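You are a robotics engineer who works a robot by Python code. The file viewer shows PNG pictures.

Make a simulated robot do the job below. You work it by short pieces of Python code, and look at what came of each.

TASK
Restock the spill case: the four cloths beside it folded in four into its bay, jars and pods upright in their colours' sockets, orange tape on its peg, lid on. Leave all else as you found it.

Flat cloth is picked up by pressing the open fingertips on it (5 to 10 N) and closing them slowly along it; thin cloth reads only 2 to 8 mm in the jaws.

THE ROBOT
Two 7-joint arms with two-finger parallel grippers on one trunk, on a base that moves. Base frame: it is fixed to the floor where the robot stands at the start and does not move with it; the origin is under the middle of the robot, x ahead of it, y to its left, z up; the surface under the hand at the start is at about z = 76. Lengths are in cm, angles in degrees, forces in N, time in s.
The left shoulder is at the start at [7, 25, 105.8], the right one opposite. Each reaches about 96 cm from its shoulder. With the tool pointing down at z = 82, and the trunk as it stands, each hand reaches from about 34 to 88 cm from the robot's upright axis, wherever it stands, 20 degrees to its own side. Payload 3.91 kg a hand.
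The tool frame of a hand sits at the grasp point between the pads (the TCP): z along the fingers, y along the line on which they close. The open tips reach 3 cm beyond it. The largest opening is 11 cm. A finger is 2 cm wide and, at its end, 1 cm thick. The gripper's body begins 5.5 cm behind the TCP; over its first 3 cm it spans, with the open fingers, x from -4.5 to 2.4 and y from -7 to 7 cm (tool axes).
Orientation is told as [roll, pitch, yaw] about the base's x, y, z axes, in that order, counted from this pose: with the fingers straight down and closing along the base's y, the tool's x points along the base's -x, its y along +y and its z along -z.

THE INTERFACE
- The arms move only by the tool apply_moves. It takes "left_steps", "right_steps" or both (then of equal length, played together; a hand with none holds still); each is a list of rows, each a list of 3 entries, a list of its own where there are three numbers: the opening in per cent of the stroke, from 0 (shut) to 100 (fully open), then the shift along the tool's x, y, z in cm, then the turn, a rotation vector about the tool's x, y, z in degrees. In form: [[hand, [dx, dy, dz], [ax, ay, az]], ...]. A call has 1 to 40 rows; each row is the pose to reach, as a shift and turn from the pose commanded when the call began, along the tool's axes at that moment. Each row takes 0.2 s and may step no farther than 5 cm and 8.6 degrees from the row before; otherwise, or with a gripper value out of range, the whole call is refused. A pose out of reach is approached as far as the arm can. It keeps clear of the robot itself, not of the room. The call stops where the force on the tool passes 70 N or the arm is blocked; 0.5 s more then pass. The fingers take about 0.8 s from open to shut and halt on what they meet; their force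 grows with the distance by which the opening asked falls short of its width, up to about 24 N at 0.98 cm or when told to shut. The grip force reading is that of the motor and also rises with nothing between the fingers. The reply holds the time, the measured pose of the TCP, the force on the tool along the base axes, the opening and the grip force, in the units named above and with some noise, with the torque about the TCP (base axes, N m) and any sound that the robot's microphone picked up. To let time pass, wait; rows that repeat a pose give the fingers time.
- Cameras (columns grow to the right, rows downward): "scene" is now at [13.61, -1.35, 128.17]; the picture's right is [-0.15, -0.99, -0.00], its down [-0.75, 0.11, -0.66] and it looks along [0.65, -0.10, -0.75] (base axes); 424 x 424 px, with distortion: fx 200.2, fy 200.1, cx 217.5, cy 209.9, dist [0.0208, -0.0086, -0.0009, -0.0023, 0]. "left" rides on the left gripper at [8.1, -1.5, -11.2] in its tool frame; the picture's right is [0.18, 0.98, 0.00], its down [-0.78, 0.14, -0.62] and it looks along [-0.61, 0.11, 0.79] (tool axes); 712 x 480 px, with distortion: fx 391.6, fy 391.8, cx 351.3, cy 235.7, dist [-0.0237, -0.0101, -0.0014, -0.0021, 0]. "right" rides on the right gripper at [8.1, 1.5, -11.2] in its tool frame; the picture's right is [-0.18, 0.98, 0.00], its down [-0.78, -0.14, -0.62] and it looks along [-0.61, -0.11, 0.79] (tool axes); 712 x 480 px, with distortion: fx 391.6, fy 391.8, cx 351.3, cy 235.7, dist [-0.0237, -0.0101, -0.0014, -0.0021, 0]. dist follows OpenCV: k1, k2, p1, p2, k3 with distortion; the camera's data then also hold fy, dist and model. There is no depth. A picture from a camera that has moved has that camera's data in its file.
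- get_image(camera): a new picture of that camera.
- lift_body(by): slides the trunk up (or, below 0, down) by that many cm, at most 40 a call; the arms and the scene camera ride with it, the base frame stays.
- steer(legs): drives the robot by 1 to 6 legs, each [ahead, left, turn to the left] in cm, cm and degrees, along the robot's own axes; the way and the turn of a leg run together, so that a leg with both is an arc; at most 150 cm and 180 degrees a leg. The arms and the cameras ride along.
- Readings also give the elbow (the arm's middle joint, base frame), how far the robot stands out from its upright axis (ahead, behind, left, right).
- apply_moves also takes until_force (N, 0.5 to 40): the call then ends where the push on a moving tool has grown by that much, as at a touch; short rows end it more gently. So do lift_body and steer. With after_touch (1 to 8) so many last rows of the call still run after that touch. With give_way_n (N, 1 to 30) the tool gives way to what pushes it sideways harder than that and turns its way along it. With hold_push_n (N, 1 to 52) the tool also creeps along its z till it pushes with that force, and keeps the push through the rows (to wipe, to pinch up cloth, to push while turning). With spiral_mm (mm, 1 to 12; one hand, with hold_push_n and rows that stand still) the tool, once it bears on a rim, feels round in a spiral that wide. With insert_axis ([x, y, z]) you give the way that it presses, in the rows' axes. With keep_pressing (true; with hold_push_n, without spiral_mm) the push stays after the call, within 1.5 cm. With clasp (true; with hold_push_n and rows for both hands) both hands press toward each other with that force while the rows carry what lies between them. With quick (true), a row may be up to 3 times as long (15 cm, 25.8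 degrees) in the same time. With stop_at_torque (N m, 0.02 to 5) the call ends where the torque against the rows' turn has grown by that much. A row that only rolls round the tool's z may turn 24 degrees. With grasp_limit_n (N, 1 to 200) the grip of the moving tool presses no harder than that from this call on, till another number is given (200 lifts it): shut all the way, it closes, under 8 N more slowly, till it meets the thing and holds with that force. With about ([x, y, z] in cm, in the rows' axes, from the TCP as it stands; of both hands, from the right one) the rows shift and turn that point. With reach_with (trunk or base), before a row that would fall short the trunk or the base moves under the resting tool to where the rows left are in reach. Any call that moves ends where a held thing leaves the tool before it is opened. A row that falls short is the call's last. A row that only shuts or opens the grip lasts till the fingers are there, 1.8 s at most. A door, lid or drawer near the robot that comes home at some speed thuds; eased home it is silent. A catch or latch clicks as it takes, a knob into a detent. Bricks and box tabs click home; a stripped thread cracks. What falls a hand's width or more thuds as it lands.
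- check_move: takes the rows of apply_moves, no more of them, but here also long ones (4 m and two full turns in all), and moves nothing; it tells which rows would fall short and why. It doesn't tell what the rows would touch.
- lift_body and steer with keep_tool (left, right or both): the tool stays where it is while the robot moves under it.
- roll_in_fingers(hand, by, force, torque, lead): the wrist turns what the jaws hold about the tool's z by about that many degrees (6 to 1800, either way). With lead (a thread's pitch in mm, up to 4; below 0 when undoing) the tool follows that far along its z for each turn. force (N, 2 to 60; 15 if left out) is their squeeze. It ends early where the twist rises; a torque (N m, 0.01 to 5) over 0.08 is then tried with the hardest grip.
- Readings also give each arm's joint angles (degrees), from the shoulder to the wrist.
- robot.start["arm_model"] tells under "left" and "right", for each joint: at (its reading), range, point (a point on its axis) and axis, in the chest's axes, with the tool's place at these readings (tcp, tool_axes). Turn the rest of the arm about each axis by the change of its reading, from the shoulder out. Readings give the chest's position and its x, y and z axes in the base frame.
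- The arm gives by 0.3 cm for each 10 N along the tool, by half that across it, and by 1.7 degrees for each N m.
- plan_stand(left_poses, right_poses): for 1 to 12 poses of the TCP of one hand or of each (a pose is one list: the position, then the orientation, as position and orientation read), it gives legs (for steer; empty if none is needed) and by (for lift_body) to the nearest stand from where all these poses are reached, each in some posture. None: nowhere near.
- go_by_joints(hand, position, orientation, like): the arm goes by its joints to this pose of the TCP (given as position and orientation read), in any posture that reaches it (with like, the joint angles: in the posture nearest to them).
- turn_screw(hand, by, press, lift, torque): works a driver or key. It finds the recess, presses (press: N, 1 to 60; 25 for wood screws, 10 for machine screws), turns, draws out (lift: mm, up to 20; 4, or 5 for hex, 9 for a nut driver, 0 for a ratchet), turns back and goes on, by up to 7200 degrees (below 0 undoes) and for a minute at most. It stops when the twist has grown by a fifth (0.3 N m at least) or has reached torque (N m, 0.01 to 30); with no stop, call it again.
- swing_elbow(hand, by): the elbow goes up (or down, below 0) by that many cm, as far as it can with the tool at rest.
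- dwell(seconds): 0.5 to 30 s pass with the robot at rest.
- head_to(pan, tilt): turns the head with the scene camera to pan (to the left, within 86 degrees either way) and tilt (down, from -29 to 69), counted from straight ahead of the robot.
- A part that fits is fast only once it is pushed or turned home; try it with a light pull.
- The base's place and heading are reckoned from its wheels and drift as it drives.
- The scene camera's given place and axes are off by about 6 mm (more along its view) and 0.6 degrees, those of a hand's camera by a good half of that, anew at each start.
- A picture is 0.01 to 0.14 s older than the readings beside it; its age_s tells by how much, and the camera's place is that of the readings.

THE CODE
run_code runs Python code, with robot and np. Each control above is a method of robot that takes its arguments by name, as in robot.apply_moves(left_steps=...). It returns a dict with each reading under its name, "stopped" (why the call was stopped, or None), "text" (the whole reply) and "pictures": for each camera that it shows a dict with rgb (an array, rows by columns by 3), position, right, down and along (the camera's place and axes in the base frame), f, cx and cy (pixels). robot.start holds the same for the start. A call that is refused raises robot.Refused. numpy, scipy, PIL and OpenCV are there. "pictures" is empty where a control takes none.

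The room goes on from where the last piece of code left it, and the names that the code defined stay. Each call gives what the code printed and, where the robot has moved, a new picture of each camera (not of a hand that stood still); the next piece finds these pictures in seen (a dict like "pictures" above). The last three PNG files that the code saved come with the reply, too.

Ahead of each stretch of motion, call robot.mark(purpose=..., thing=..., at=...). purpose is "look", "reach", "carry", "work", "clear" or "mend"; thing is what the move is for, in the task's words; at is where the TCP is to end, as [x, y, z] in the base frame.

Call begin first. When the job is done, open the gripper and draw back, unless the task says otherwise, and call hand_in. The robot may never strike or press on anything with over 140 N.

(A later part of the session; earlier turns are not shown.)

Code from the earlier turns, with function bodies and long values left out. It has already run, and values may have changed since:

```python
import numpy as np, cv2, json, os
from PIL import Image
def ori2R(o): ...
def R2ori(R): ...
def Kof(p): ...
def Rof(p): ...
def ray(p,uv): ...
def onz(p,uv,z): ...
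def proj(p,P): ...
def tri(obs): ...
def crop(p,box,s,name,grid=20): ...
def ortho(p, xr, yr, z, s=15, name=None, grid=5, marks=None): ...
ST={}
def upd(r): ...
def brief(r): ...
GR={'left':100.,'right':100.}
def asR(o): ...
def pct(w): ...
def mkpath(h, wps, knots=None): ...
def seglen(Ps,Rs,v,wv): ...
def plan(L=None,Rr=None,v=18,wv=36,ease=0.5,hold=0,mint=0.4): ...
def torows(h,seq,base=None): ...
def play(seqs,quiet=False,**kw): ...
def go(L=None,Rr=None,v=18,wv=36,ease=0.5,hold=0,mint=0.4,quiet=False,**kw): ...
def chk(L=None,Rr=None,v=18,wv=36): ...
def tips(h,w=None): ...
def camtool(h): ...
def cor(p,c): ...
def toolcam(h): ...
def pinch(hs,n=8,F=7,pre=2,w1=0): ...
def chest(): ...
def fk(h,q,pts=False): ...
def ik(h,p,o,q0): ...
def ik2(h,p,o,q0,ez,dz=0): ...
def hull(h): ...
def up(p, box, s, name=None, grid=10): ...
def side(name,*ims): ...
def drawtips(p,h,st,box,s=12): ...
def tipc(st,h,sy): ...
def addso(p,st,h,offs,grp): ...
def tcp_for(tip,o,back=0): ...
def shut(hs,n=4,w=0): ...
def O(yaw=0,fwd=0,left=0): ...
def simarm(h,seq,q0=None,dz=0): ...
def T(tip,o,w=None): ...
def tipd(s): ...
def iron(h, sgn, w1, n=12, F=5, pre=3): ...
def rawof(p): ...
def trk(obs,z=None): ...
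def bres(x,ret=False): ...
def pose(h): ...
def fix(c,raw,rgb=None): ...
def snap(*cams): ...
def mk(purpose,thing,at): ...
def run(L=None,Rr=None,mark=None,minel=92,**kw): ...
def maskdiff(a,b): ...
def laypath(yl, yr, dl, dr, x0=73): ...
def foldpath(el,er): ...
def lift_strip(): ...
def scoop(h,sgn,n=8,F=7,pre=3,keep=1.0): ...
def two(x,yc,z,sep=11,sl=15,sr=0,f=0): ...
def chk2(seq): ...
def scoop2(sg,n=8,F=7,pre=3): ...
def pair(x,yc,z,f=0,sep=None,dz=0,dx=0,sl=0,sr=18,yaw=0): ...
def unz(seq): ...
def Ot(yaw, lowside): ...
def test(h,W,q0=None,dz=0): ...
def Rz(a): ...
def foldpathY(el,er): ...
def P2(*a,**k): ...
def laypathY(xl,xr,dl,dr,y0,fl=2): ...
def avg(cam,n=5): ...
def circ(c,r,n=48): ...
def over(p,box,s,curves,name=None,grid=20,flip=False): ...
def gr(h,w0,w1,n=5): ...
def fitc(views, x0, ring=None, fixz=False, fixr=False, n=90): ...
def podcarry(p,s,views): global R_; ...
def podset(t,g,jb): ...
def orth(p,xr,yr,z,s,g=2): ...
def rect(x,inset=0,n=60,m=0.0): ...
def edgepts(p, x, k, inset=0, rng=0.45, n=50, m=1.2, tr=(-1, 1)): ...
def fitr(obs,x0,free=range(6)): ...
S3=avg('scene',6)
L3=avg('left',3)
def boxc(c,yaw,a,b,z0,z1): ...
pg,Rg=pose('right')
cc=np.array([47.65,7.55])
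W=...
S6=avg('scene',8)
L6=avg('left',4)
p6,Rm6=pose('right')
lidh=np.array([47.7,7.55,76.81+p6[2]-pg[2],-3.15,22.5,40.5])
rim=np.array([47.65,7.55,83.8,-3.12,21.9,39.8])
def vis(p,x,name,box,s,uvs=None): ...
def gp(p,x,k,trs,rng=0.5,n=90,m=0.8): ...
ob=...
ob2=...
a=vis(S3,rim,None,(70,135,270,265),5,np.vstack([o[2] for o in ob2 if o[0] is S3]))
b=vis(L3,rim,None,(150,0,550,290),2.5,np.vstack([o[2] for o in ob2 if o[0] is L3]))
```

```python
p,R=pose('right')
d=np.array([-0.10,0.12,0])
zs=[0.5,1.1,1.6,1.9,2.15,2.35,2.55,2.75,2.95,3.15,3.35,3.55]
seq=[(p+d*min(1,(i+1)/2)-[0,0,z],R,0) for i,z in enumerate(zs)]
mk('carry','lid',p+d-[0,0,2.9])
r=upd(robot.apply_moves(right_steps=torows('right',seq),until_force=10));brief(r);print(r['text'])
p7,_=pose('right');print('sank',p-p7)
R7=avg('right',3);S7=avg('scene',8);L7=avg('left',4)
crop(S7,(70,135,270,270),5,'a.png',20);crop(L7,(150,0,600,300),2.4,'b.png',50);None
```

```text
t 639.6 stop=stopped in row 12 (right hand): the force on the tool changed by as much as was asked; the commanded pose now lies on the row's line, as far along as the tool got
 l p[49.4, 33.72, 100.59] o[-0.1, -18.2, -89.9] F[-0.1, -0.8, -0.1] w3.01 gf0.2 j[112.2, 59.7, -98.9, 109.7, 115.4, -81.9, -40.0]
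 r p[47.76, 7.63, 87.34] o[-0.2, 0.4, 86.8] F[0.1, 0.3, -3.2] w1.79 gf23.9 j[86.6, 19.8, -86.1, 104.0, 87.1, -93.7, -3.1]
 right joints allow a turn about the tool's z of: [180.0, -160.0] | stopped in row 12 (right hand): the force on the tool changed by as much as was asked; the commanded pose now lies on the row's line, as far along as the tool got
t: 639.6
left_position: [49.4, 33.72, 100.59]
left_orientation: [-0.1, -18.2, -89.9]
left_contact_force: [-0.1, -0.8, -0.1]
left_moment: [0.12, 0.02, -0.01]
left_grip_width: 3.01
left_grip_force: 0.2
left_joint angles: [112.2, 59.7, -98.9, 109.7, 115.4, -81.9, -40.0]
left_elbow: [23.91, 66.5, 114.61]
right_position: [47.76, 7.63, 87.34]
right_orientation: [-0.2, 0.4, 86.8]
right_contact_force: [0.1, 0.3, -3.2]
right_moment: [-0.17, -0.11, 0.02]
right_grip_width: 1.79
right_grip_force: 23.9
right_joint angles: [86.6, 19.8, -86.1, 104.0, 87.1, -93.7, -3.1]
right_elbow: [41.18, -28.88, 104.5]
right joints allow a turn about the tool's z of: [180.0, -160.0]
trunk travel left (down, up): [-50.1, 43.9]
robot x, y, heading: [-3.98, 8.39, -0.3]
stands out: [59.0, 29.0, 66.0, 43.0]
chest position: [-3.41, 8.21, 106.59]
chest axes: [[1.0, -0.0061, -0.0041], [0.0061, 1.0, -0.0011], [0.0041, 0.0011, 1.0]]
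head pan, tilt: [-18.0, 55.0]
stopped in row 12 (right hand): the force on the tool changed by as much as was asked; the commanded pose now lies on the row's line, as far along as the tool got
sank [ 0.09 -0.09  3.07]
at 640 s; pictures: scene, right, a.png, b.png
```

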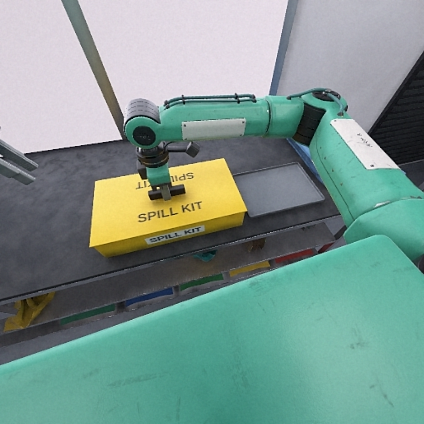

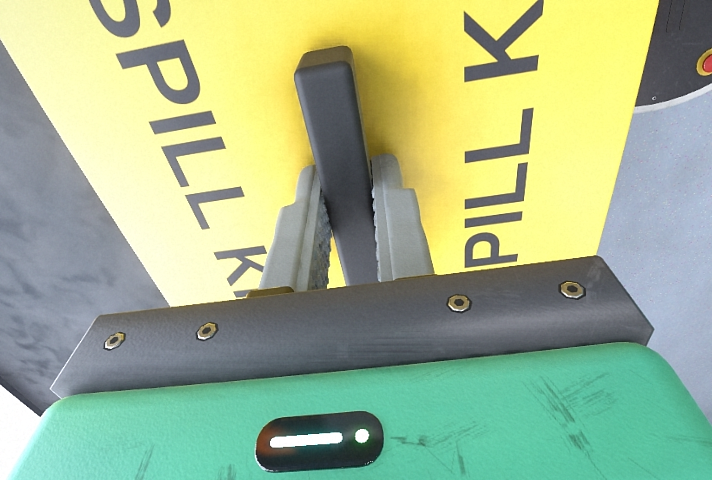

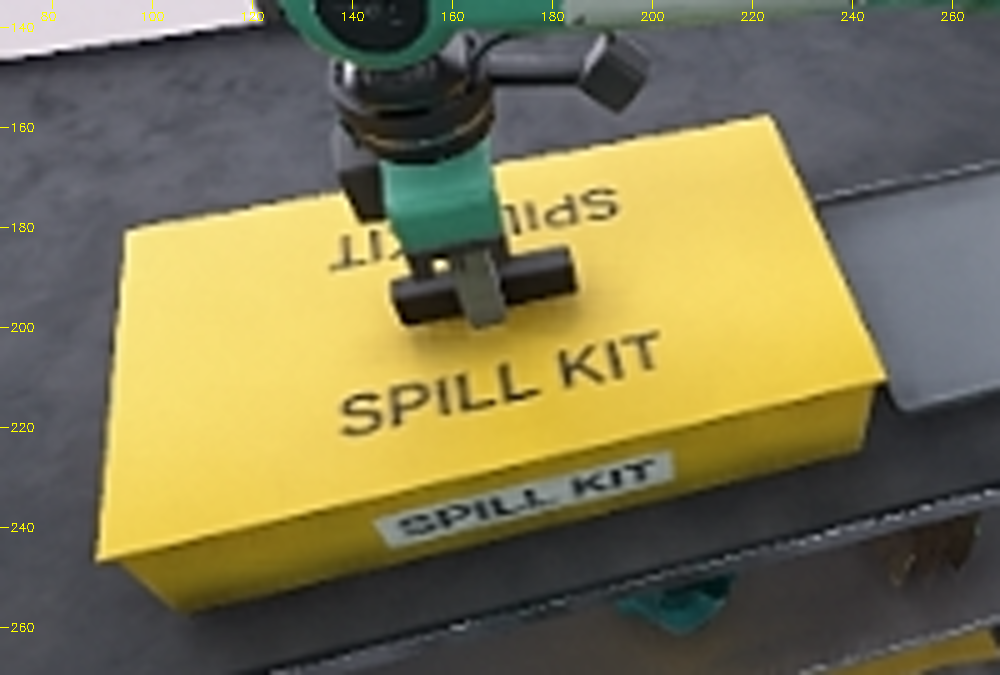

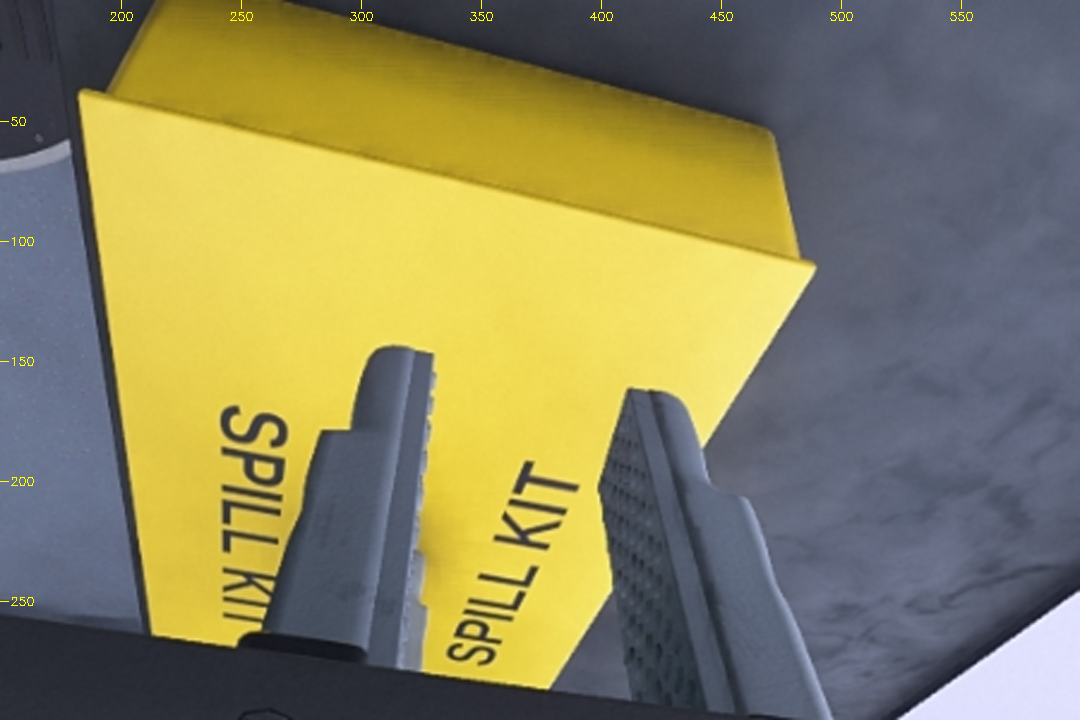

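```python
def fitlid(S,L,z0):
    x=np.array([47.58,7.55,z0,-3.1,22.5,40.5])
    for it in range(2):
        ob=[(S,0,gp(S,x,0,[(-1,1)]),0),(S,1,gp(S,x,1,[(-1,1)]),0),(S,2,gp(S,x,2,[(-1,-0.3),(0.45,1)]),0),(S,3,gp(S,x,3,[(-1,1)]),0),
        (L,0,gp(L,x,0,[(-0.2,1)]),0),(L,1,gp(L,x,1,[(-1,1)]),0),(L,2,gp(L,x,2,[(0.55,1)]),0)]
        x,rs=fitr(ob,x)
    print(x.round(2),[('%.2f/%.2f'%(np.median(r),np.std(r))) for r in rs]);return x
x7=fitlid(S7,L7,83.9)
mk('work','lid',p7-[0,0,0.2])
r=upd(robot.apply_moves(right_steps=[[0,[0,0,0],[0,0,0]]]*8,hold_push_n=28));brief(r);print(r['text'].split('\nt:')[0]);print([l for l in r['text'].split('\n') if 'sound' in l or 'heard' in l or 'click' in l or 'moment' in l])
p8,_=pose('right');print('sank',p7-p8)
R8=avg('right',3);S8=avg('scene',8);L8=avg('left',4)
x8=fitlid(S8,L8,83.9)
```

```text
[47.51  7.5  84.   -2.91 22.38 40.4 ] ['-0.05/0.06', '-0.03/0.04', '0.00/0.10', '0.00/0.04', '0.06/0.03', '0.02/0.05', '-0.00/0.10']
t 641.3 stop=None
 l p[49.29, 33.67, 100.62] o[-0.1, -18.2, -89.9] F[0.1, -0.4, -0.3] w3.01 gf0.1 j[112.0, 59.7, -99.0, 109.5, 115.4, -81.9, -40.1]
 r p[47.77, 7.64, 87.33] o[-0.3, 0.4, 86.8] F[-0.2, -3.3, 23.8] w1.79 gf24.1 j[86.4, 19.7, -86.1, 103.7, 86.9, -93.7, -3.4]
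 right joints allow a turn about the tool's z of: [180.0, -160.0]
t: 641.3
left_position: [49.29, 33.67, 100.62]
left_orientation: [-0.1, -18.2, -89.9]
left_contact_force: [0.1, -0.4, -0.3]
left_mean force: [0.09, -0.49, -0.33]
left_moment: [0.07, 0.03, -0.02]
left_grip_width: 3.01
left_grip_force: 0.1
left_joint angles: [112.0, 59.7, -99.0, 109.5, 115.4, -81.9, -40.1]
left_elbow: [24.02, 66.52, 114.62]
right_position: [47.77, 7.64, 87.33]
right_orientation: [-0.3, 0.4, 86.8]
right_contact_force: [-0.2, -3.3, 23.8]
right_mean force: [0.26, -2.4, 19.71]
right_moment: [-0.1, 0.11, -0.01]
right_grip_width: 1.79
right_grip_force: 24.1
right_joint angles: [86.4, 19.7, -86.1, 103.7, 86.9, -93.7, -3.4]
right_elbow: [41.21, -28.79, 104.31]
right joints allow a turn about the tool's z of: [180.0, -160.0]
trunk travel left (down, up): [-50.1, 43.9]
robot x, y, heading: [-3.98, 8.39, -0.4]
stands out: [59.0, 29.0, 66.0, 43.0]
chest position: [-3.6, 8.19, 106.62]
chest axes: [[1.0, -0.0061, -0.0021], [0.0061, 1.0, -0.0007], [0.0021, 0.0007, 1.0]]
head pan, tilt: [-18.0, 55.0]
['left_moment: [0.07, 0.03, -0.02]', 'right_moment: [-0.1, 0.11, -0.01]']
sank [-0.01 -0.01  0.01]
[47.52  7.5  83.98 -2.88 22.37 40.41] ['-0.06/0.06', '-0.03/0.04', '0.04/0.10', '-0.00/0.05', '0.07/0.04', '0.03/0.05', '-0.01/0.07']
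at 641 s; pictures: scene
```

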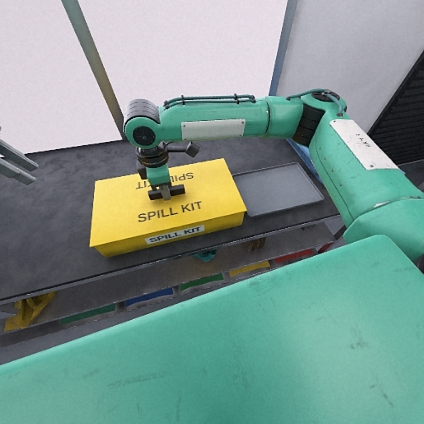

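```python
print('force now',ST['right_contact_force'],ST['right_position'])
F0=ST['right_contact_force'][2]
up_=max(0,(F0+3.9))*0.03
print('unload',up_)
```

```text
force now [-0.2, -3.3, 23.8] [47.77, 7.64, 87.33]
unload 0.831
at 641 s; pictures: none, as the robot has not moved
```

```python
mk('work','lid',p8+[0,0,0.3])
r=upd(robot.apply_moves(right_steps=[[0,[0,0,-z],[0,0,0]] for z in (0.4,0.8,1.0,1.15,1.15,1.15)]));brief(r);print([l for l in r['text'].split('\n') if 'sound' in l or 'heard' in l or 'click' in l or 'moment' in l or 'mean' in l])
p9,_=pose('right');print('rose',p9-p8)
S9=avg('scene',8);L9=avg('left',4)
x9=fitlid(S9,L9,84.1)
a=crop(L8,(150,0,550,160),2.6,None,50);b=crop(L9,(150,0,550,160),2.6,None,50);Image.fromarray(np.vstack([a,b])).save('a.png')
```

```text
t 642.6 stop=None
 l p[49.37, 33.73, 100.64] o[-0.1, -18.2, -89.9] F[0.0, -0.3, -0.4] w3.01 gf0.0 j[112.2, 59.7, -98.9, 109.7, 115.5, -82.0, -40.0]
 r p[47.77, 7.65, 87.33] o[-0.3, 0.4, 86.8] F[0.5, -0.6, -1.2] w1.79 gf23.8 j[86.4, 19.8, -86.0, 104.0, 86.9, -93.8, -3.1]
 right joints allow a turn about the tool's z of: [180.0, -160.0]
['left_mean force: [-0.04, -0.35, -0.19]', 'left_moment: [0.05, 0.02, -0.01]', 'right_mean force: [0.21, -0.67, -1.1]', 'right_moment: [0.03, -0.05, -0.01]']
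rose [0.   0.01 0.  ]
[47.52  7.51 83.99 -2.91 22.4  40.41] ['-0.06/0.06', '-0.03/0.04', '0.03/0.10', '-0.01/0.04', '0.06/0.03', '0.03/0.05', '-0.01/0.09']
at 643 s; pictures: scene, a.png
```

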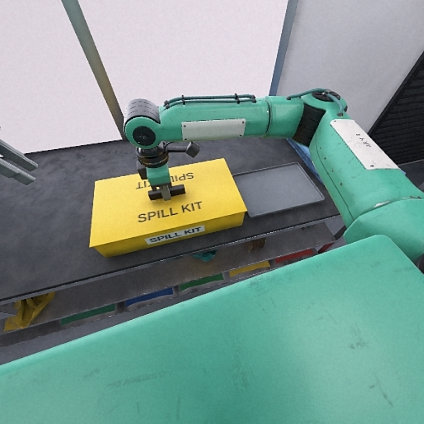

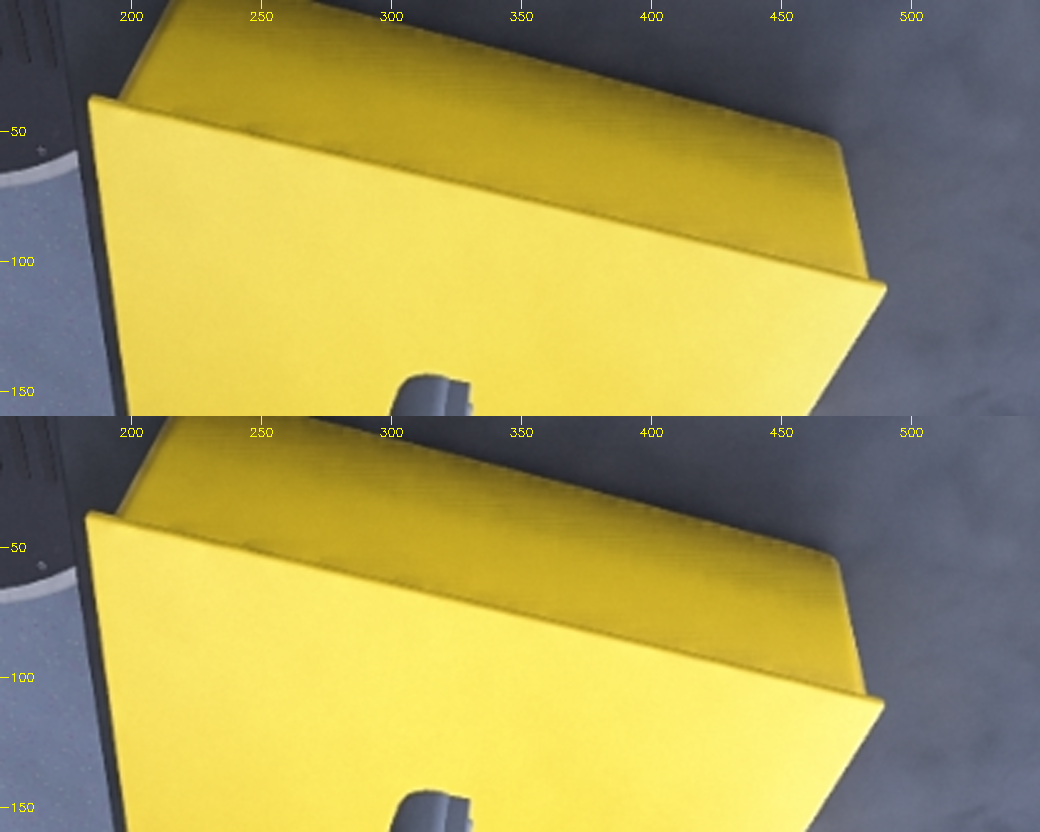

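```python
r=upd(robot.apply_moves(right_steps=[[0,[0,0,-z],[0,0,0]] for z in (0.2,0.4,0.4,0.4)]));brief(r);print([l for l in r['text'].split('\n') if 'sound' in l or 'heard' in l or 'click' in l or 'moment' in l or 'mean' in l])
p10,_=pose('right');print('rose',p10-p8)
S10=avg('scene',8);L10=avg('left',4)
x10=fitlid(S10,L10,84.1)
a=crop(L9,(150,0,550,160),2.6,None,50);b=crop(L10,(150,0,550,160),2.6,None,50);Image.fromarray(np.vstack([a,b])).save('a.png')
```

```text
t 643.5 stop=None
 l p[49.37, 33.72, 100.63] o[-0.1, -18.2, -89.9] F[0.0, -0.4, -0.3] w3.01 gf0.2 j[112.2, 59.7, -98.9, 109.7, 115.5, -82.0, -40.0]
 r p[47.78, 7.67, 87.72] o[-0.1, 0.4, 86.8] F[0.1, 0.2, -4.0] w1.79 gf23.8 j[86.7, 19.7, -85.7, 103.9, 87.3, -94.1, -3.2]
 right joints allow a turn about the tool's z of: [180.0, -160.0]
['left_mean force: [0.03, -0.33, -0.24]', 'left_moment: [0.06, 0.03, -0.01]', 'right_mean force: [0.04, 0.02, -3.96]', 'right_moment: [-0.02, 0.02, 0.0]']
rose [0.01 0.03 0.39]
[47.57  7.5  84.32 -2.87 22.33 40.42] ['-0.03/0.06', '-0.02/0.04', '0.04/0.09', '-0.00/0.04', '0.14/0.04', '0.03/0.04', '-0.01/0.09']
at 644 s; pictures: scene, right, a.png
```

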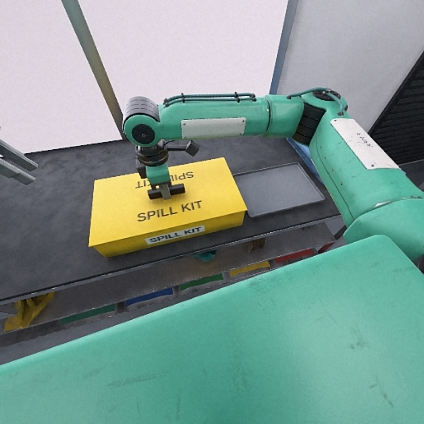

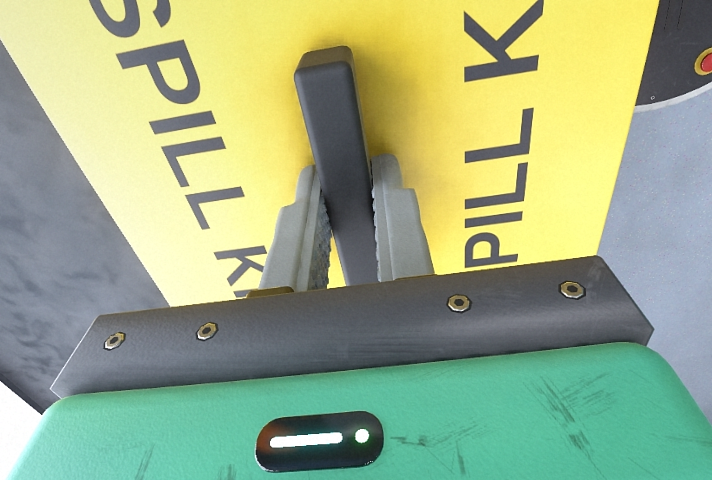

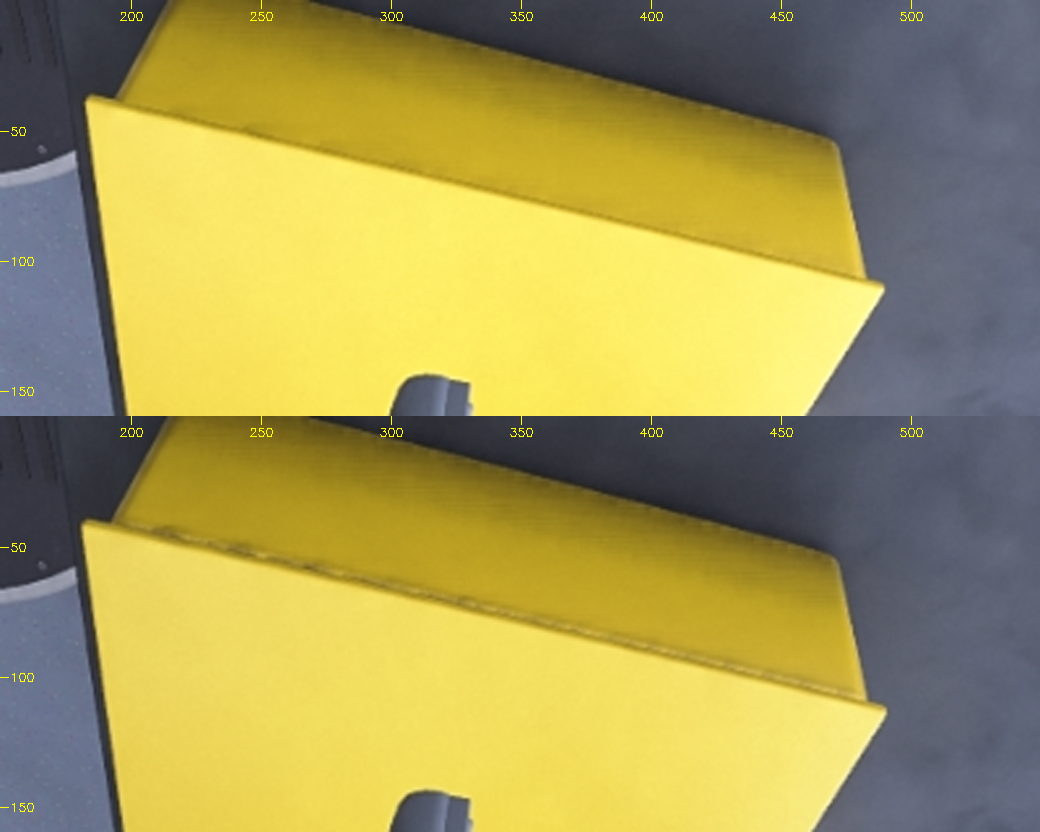

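```python
mk('work','lid',p8)
p,R=pose('right')
dv=R.T@np.array([0.03,0.02,0])
rows=[[0,[dv[0],dv[1],z],[0,0,0.15]] for z in (0.25,0.5)]+[[0,[dv[0],dv[1],0.5],[0,0,0.15]]]*9
r=upd(robot.apply_moves(right_steps=rows,hold_push_n=48));brief(r);print(r['text'])
p11,_=pose('right');print('vs first seat',p11-p8)
S11=avg('scene',8);L11=avg('left',4);R11b=avg('right',2)
x11=fitlid(S11,L11,84.0)
a=crop(L8,(150,0,550,160),2.6,None,50);b=crop(L11,(150,0,550,160),2.6,None,50);Image.fromarray(np.vstack([a,b])).save('a.png')
```

```text
t 645.9 stop=None
 l p[49.19, 33.67, 100.7] o[0.0, -18.2, -89.9] F[0.1, -0.6, -0.2] w3.01 gf0.0 j[112.0, 59.6, -99.0, 109.3, 115.4, -81.9, -40.2]
 r p[47.78, 7.65, 87.34] o[-0.3, 0.3, 86.8] F[-4.0, -4.9, 43.7] w1.79 gf24.3 j[86.0, 19.6, -85.8, 103.3, 86.7, -93.9, -3.8]
 right joints allow a turn about the tool's z of: [180.0, -160.0]
t: 645.9
left_position: [49.19, 33.67, 100.7]
left_orientation: [0.0, -18.2, -89.9]
left_contact_force: [0.1, -0.6, -0.2]
left_mean force: [0.07, -0.4, -0.32]
left_moment: [0.08, 0.03, -0.02]
left_grip_width: 3.01
left_grip_force: 0.0
left_joint angles: [112.0, 59.6, -99.0, 109.3, 115.4, -81.9, -40.2]
left_elbow: [24.0, 66.4, 114.6]
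right_position: [47.78, 7.65, 87.34]
right_orientation: [-0.3, 0.3, 86.8]
right_contact_force: [-4.0, -4.9, 43.7]
right_mean force: [-3.26, -4.44, 42.52]
right_moment: [-0.13, 0.3, -0.02]
right_grip_width: 1.79
right_grip_force: 24.3
right_joint angles: [86.0, 19.6, -85.8, 103.3, 86.7, -93.9, -3.8]
right_elbow: [41.18, -28.69, 104.1]
right joints allow a turn about the tool's z of: [180.0, -160.0]
trunk travel left (down, up): [-50.1, 43.9]
robot x, y, heading: [-3.98, 8.39, -0.4]
stands out: [59.0, 29.0, 66.0, 43.0]
chest position: [-3.78, 8.17, 106.61]
chest axes: [[1.0, -0.0061, -0.0001], [0.0061, 1.0, -0.0005], [0.0001, 0.0005, 1.0]]
head pan, tilt: [-18.0, 55.0]
vs first seat [0.01 0.01 0.01]
[47.54  7.54 83.99 -2.93 22.37 40.39] ['-0.05/0.06', '-0.03/0.04', '-0.01/0.09', '-0.00/0.05', '0.07/0.03', '0.03/0.05', '-0.01/0.04']
at 646 s; pictures: scene, right, a.png
```

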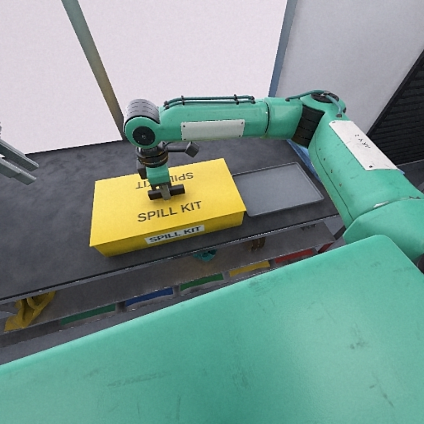

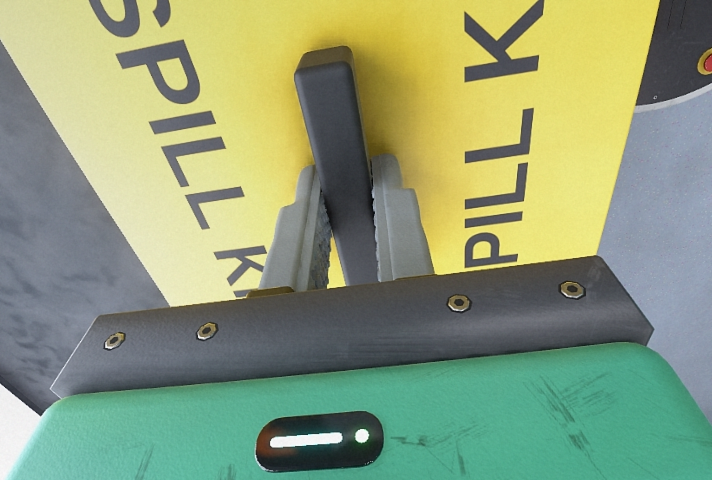

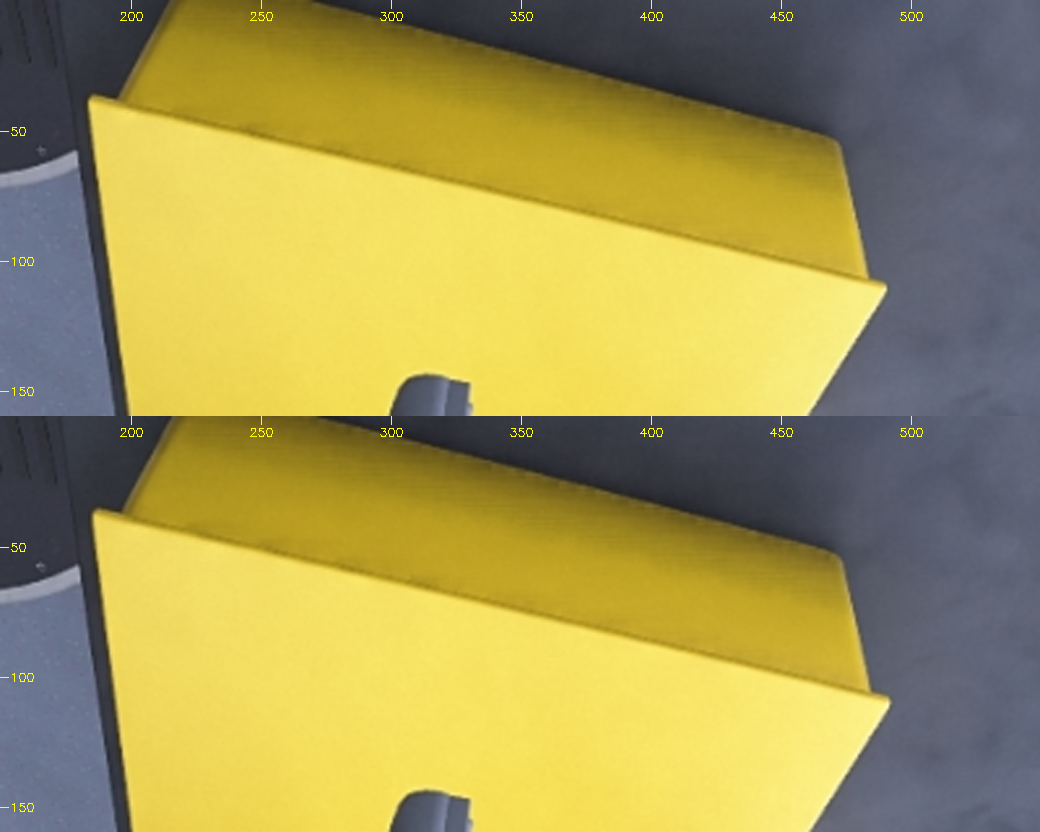

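```python
p,R=pose('right')
end=np.array([46.0,-8.0,101.0])
mk('clear','lid',end)
rows=[[0,[0,0,-0.7],[0,0,0]],[0,[0,0,-1.4],[0,0,0]],[0,[0,0,-1.75],[0,0,0]],[pct(2.6),[0,0,-1.85],[0,0,0]],[pct(4.0),[0,0,-1.95],[0,0,0]],[pct(5.0),[0,0,-2.05],[0,0,0]]]
GR['right']=pct(5.0)
r=upd(robot.apply_moves(right_steps=rows));brief(r)
if ST['right_grip_width']>3.2:
    p,R=pose('right')
    W=[(p+[0,0,5],R,6.0),(p+[-0.5,-4,10.5],Rz(-5)@R,7.0),(end,Rz(-20)@R,8.0)]
    r=run(None,W,v=16)
S12=avg('scene',8);L12=avg('left',4);R12b=avg('right',3)
x12=fitlid(S12,L12,84.0)
crop(S12,(0,60,424,330),2.6,'a.png',40);crop(L12,(100,0,600,300),2.2,'b.png',50);None
```

```text
t 647.7 stop=None
 l p[49.39, 33.71, 100.66] o[-0.1, -18.2, -89.9] F[0.2, -0.4, -0.2] w3.01 gf0.1 j[112.2, 59.7, -98.9, 109.6, 115.5, -82.0, -40.0]
 r p[47.81, 7.65, 87.35] o[-0.2, 0.1, 86.7] F[0.4, -0.1, 1.3] w5.06 gf0.1 j[86.0, 19.8, -85.5, 103.9, 86.7, -94.0, -3.3]
 right joints allow a turn about the tool's z of: [180.0, -160.0]
rows 10 every row is in reach
right end q [  96.   41.  -76.  113.  101. -105.    7.] min elbow z 104.3
t 650.3 stop=None
 l p[49.39, 33.67, 100.62] o[-0.1, -18.2, -89.9] F[0.0, -0.5, -0.3] w3.01 gf0.0 j[112.4, 59.7, -99.1, 109.5, 115.6, -82.0, -40.1]
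 r p[46.2, -8.02, 101.23] o[-0.2, 0.1, 67.0] F[0.4, 0.2, -0.1] w7.84 gf0.1 j[99.3, 41.4, -79.3, 113.2, 103.0, -102.6, 6.6]
 right joints allow a turn about the tool's z of: [170.0, -180.0]
[47.46  7.56 83.99 -2.99 22.39 40.41] ['-0.06/0.06', '-0.03/0.04', '0.01/0.16', '-0.00/0.05', '0.05/0.04', '0.02/0.03', '-0.00/0.09']
at 650 s; pictures: scene, right, a.png, b.png
```

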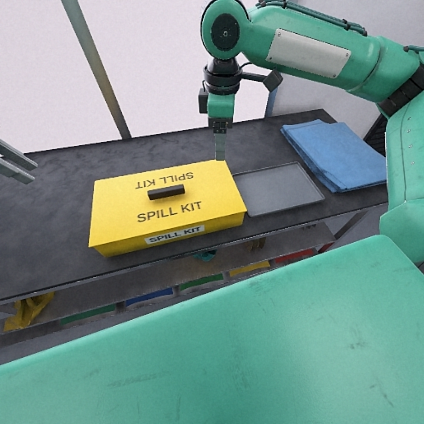

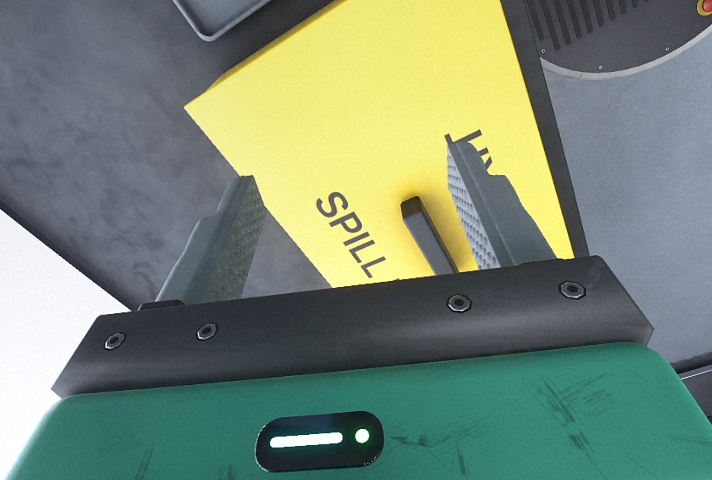

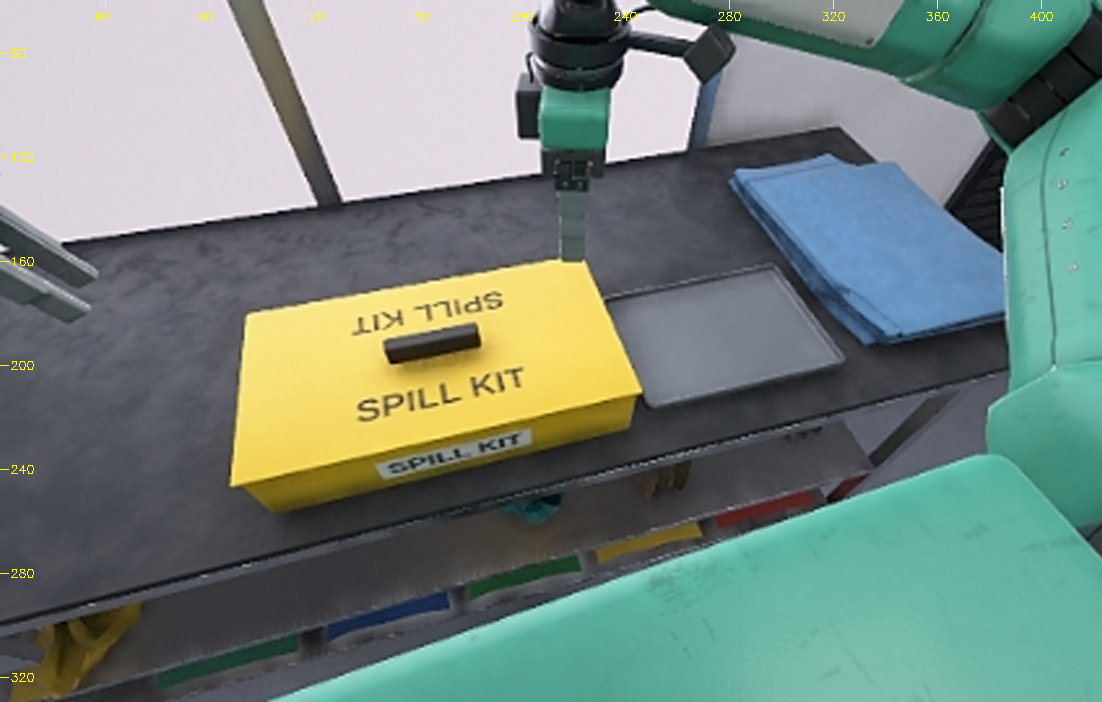

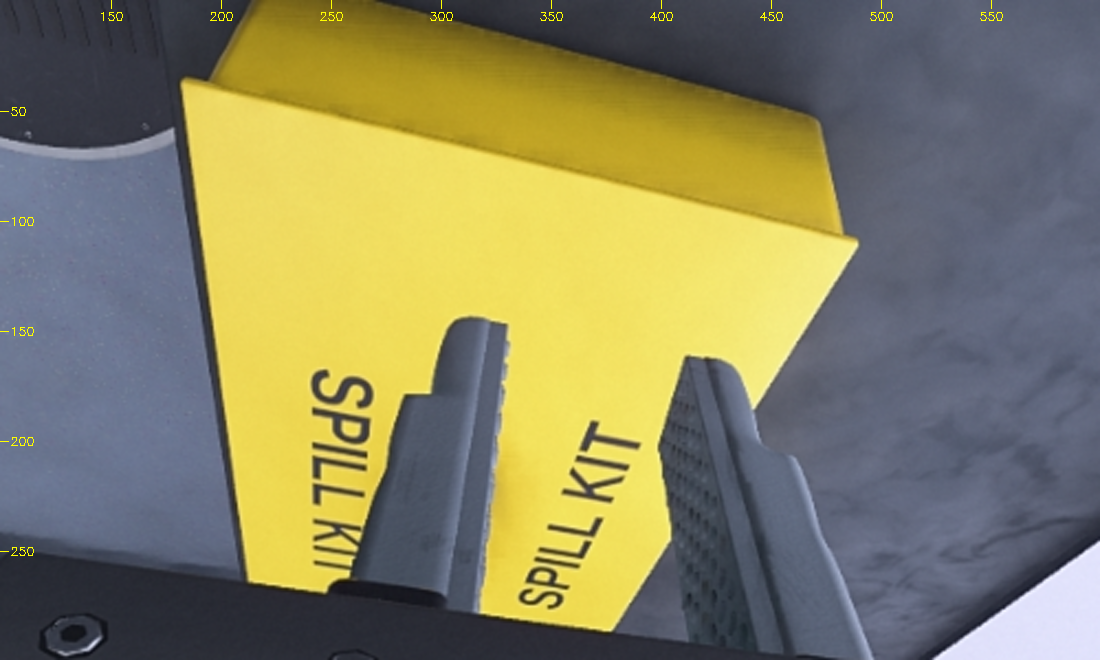

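Request:
hand_in()

```text
Handed in.
```

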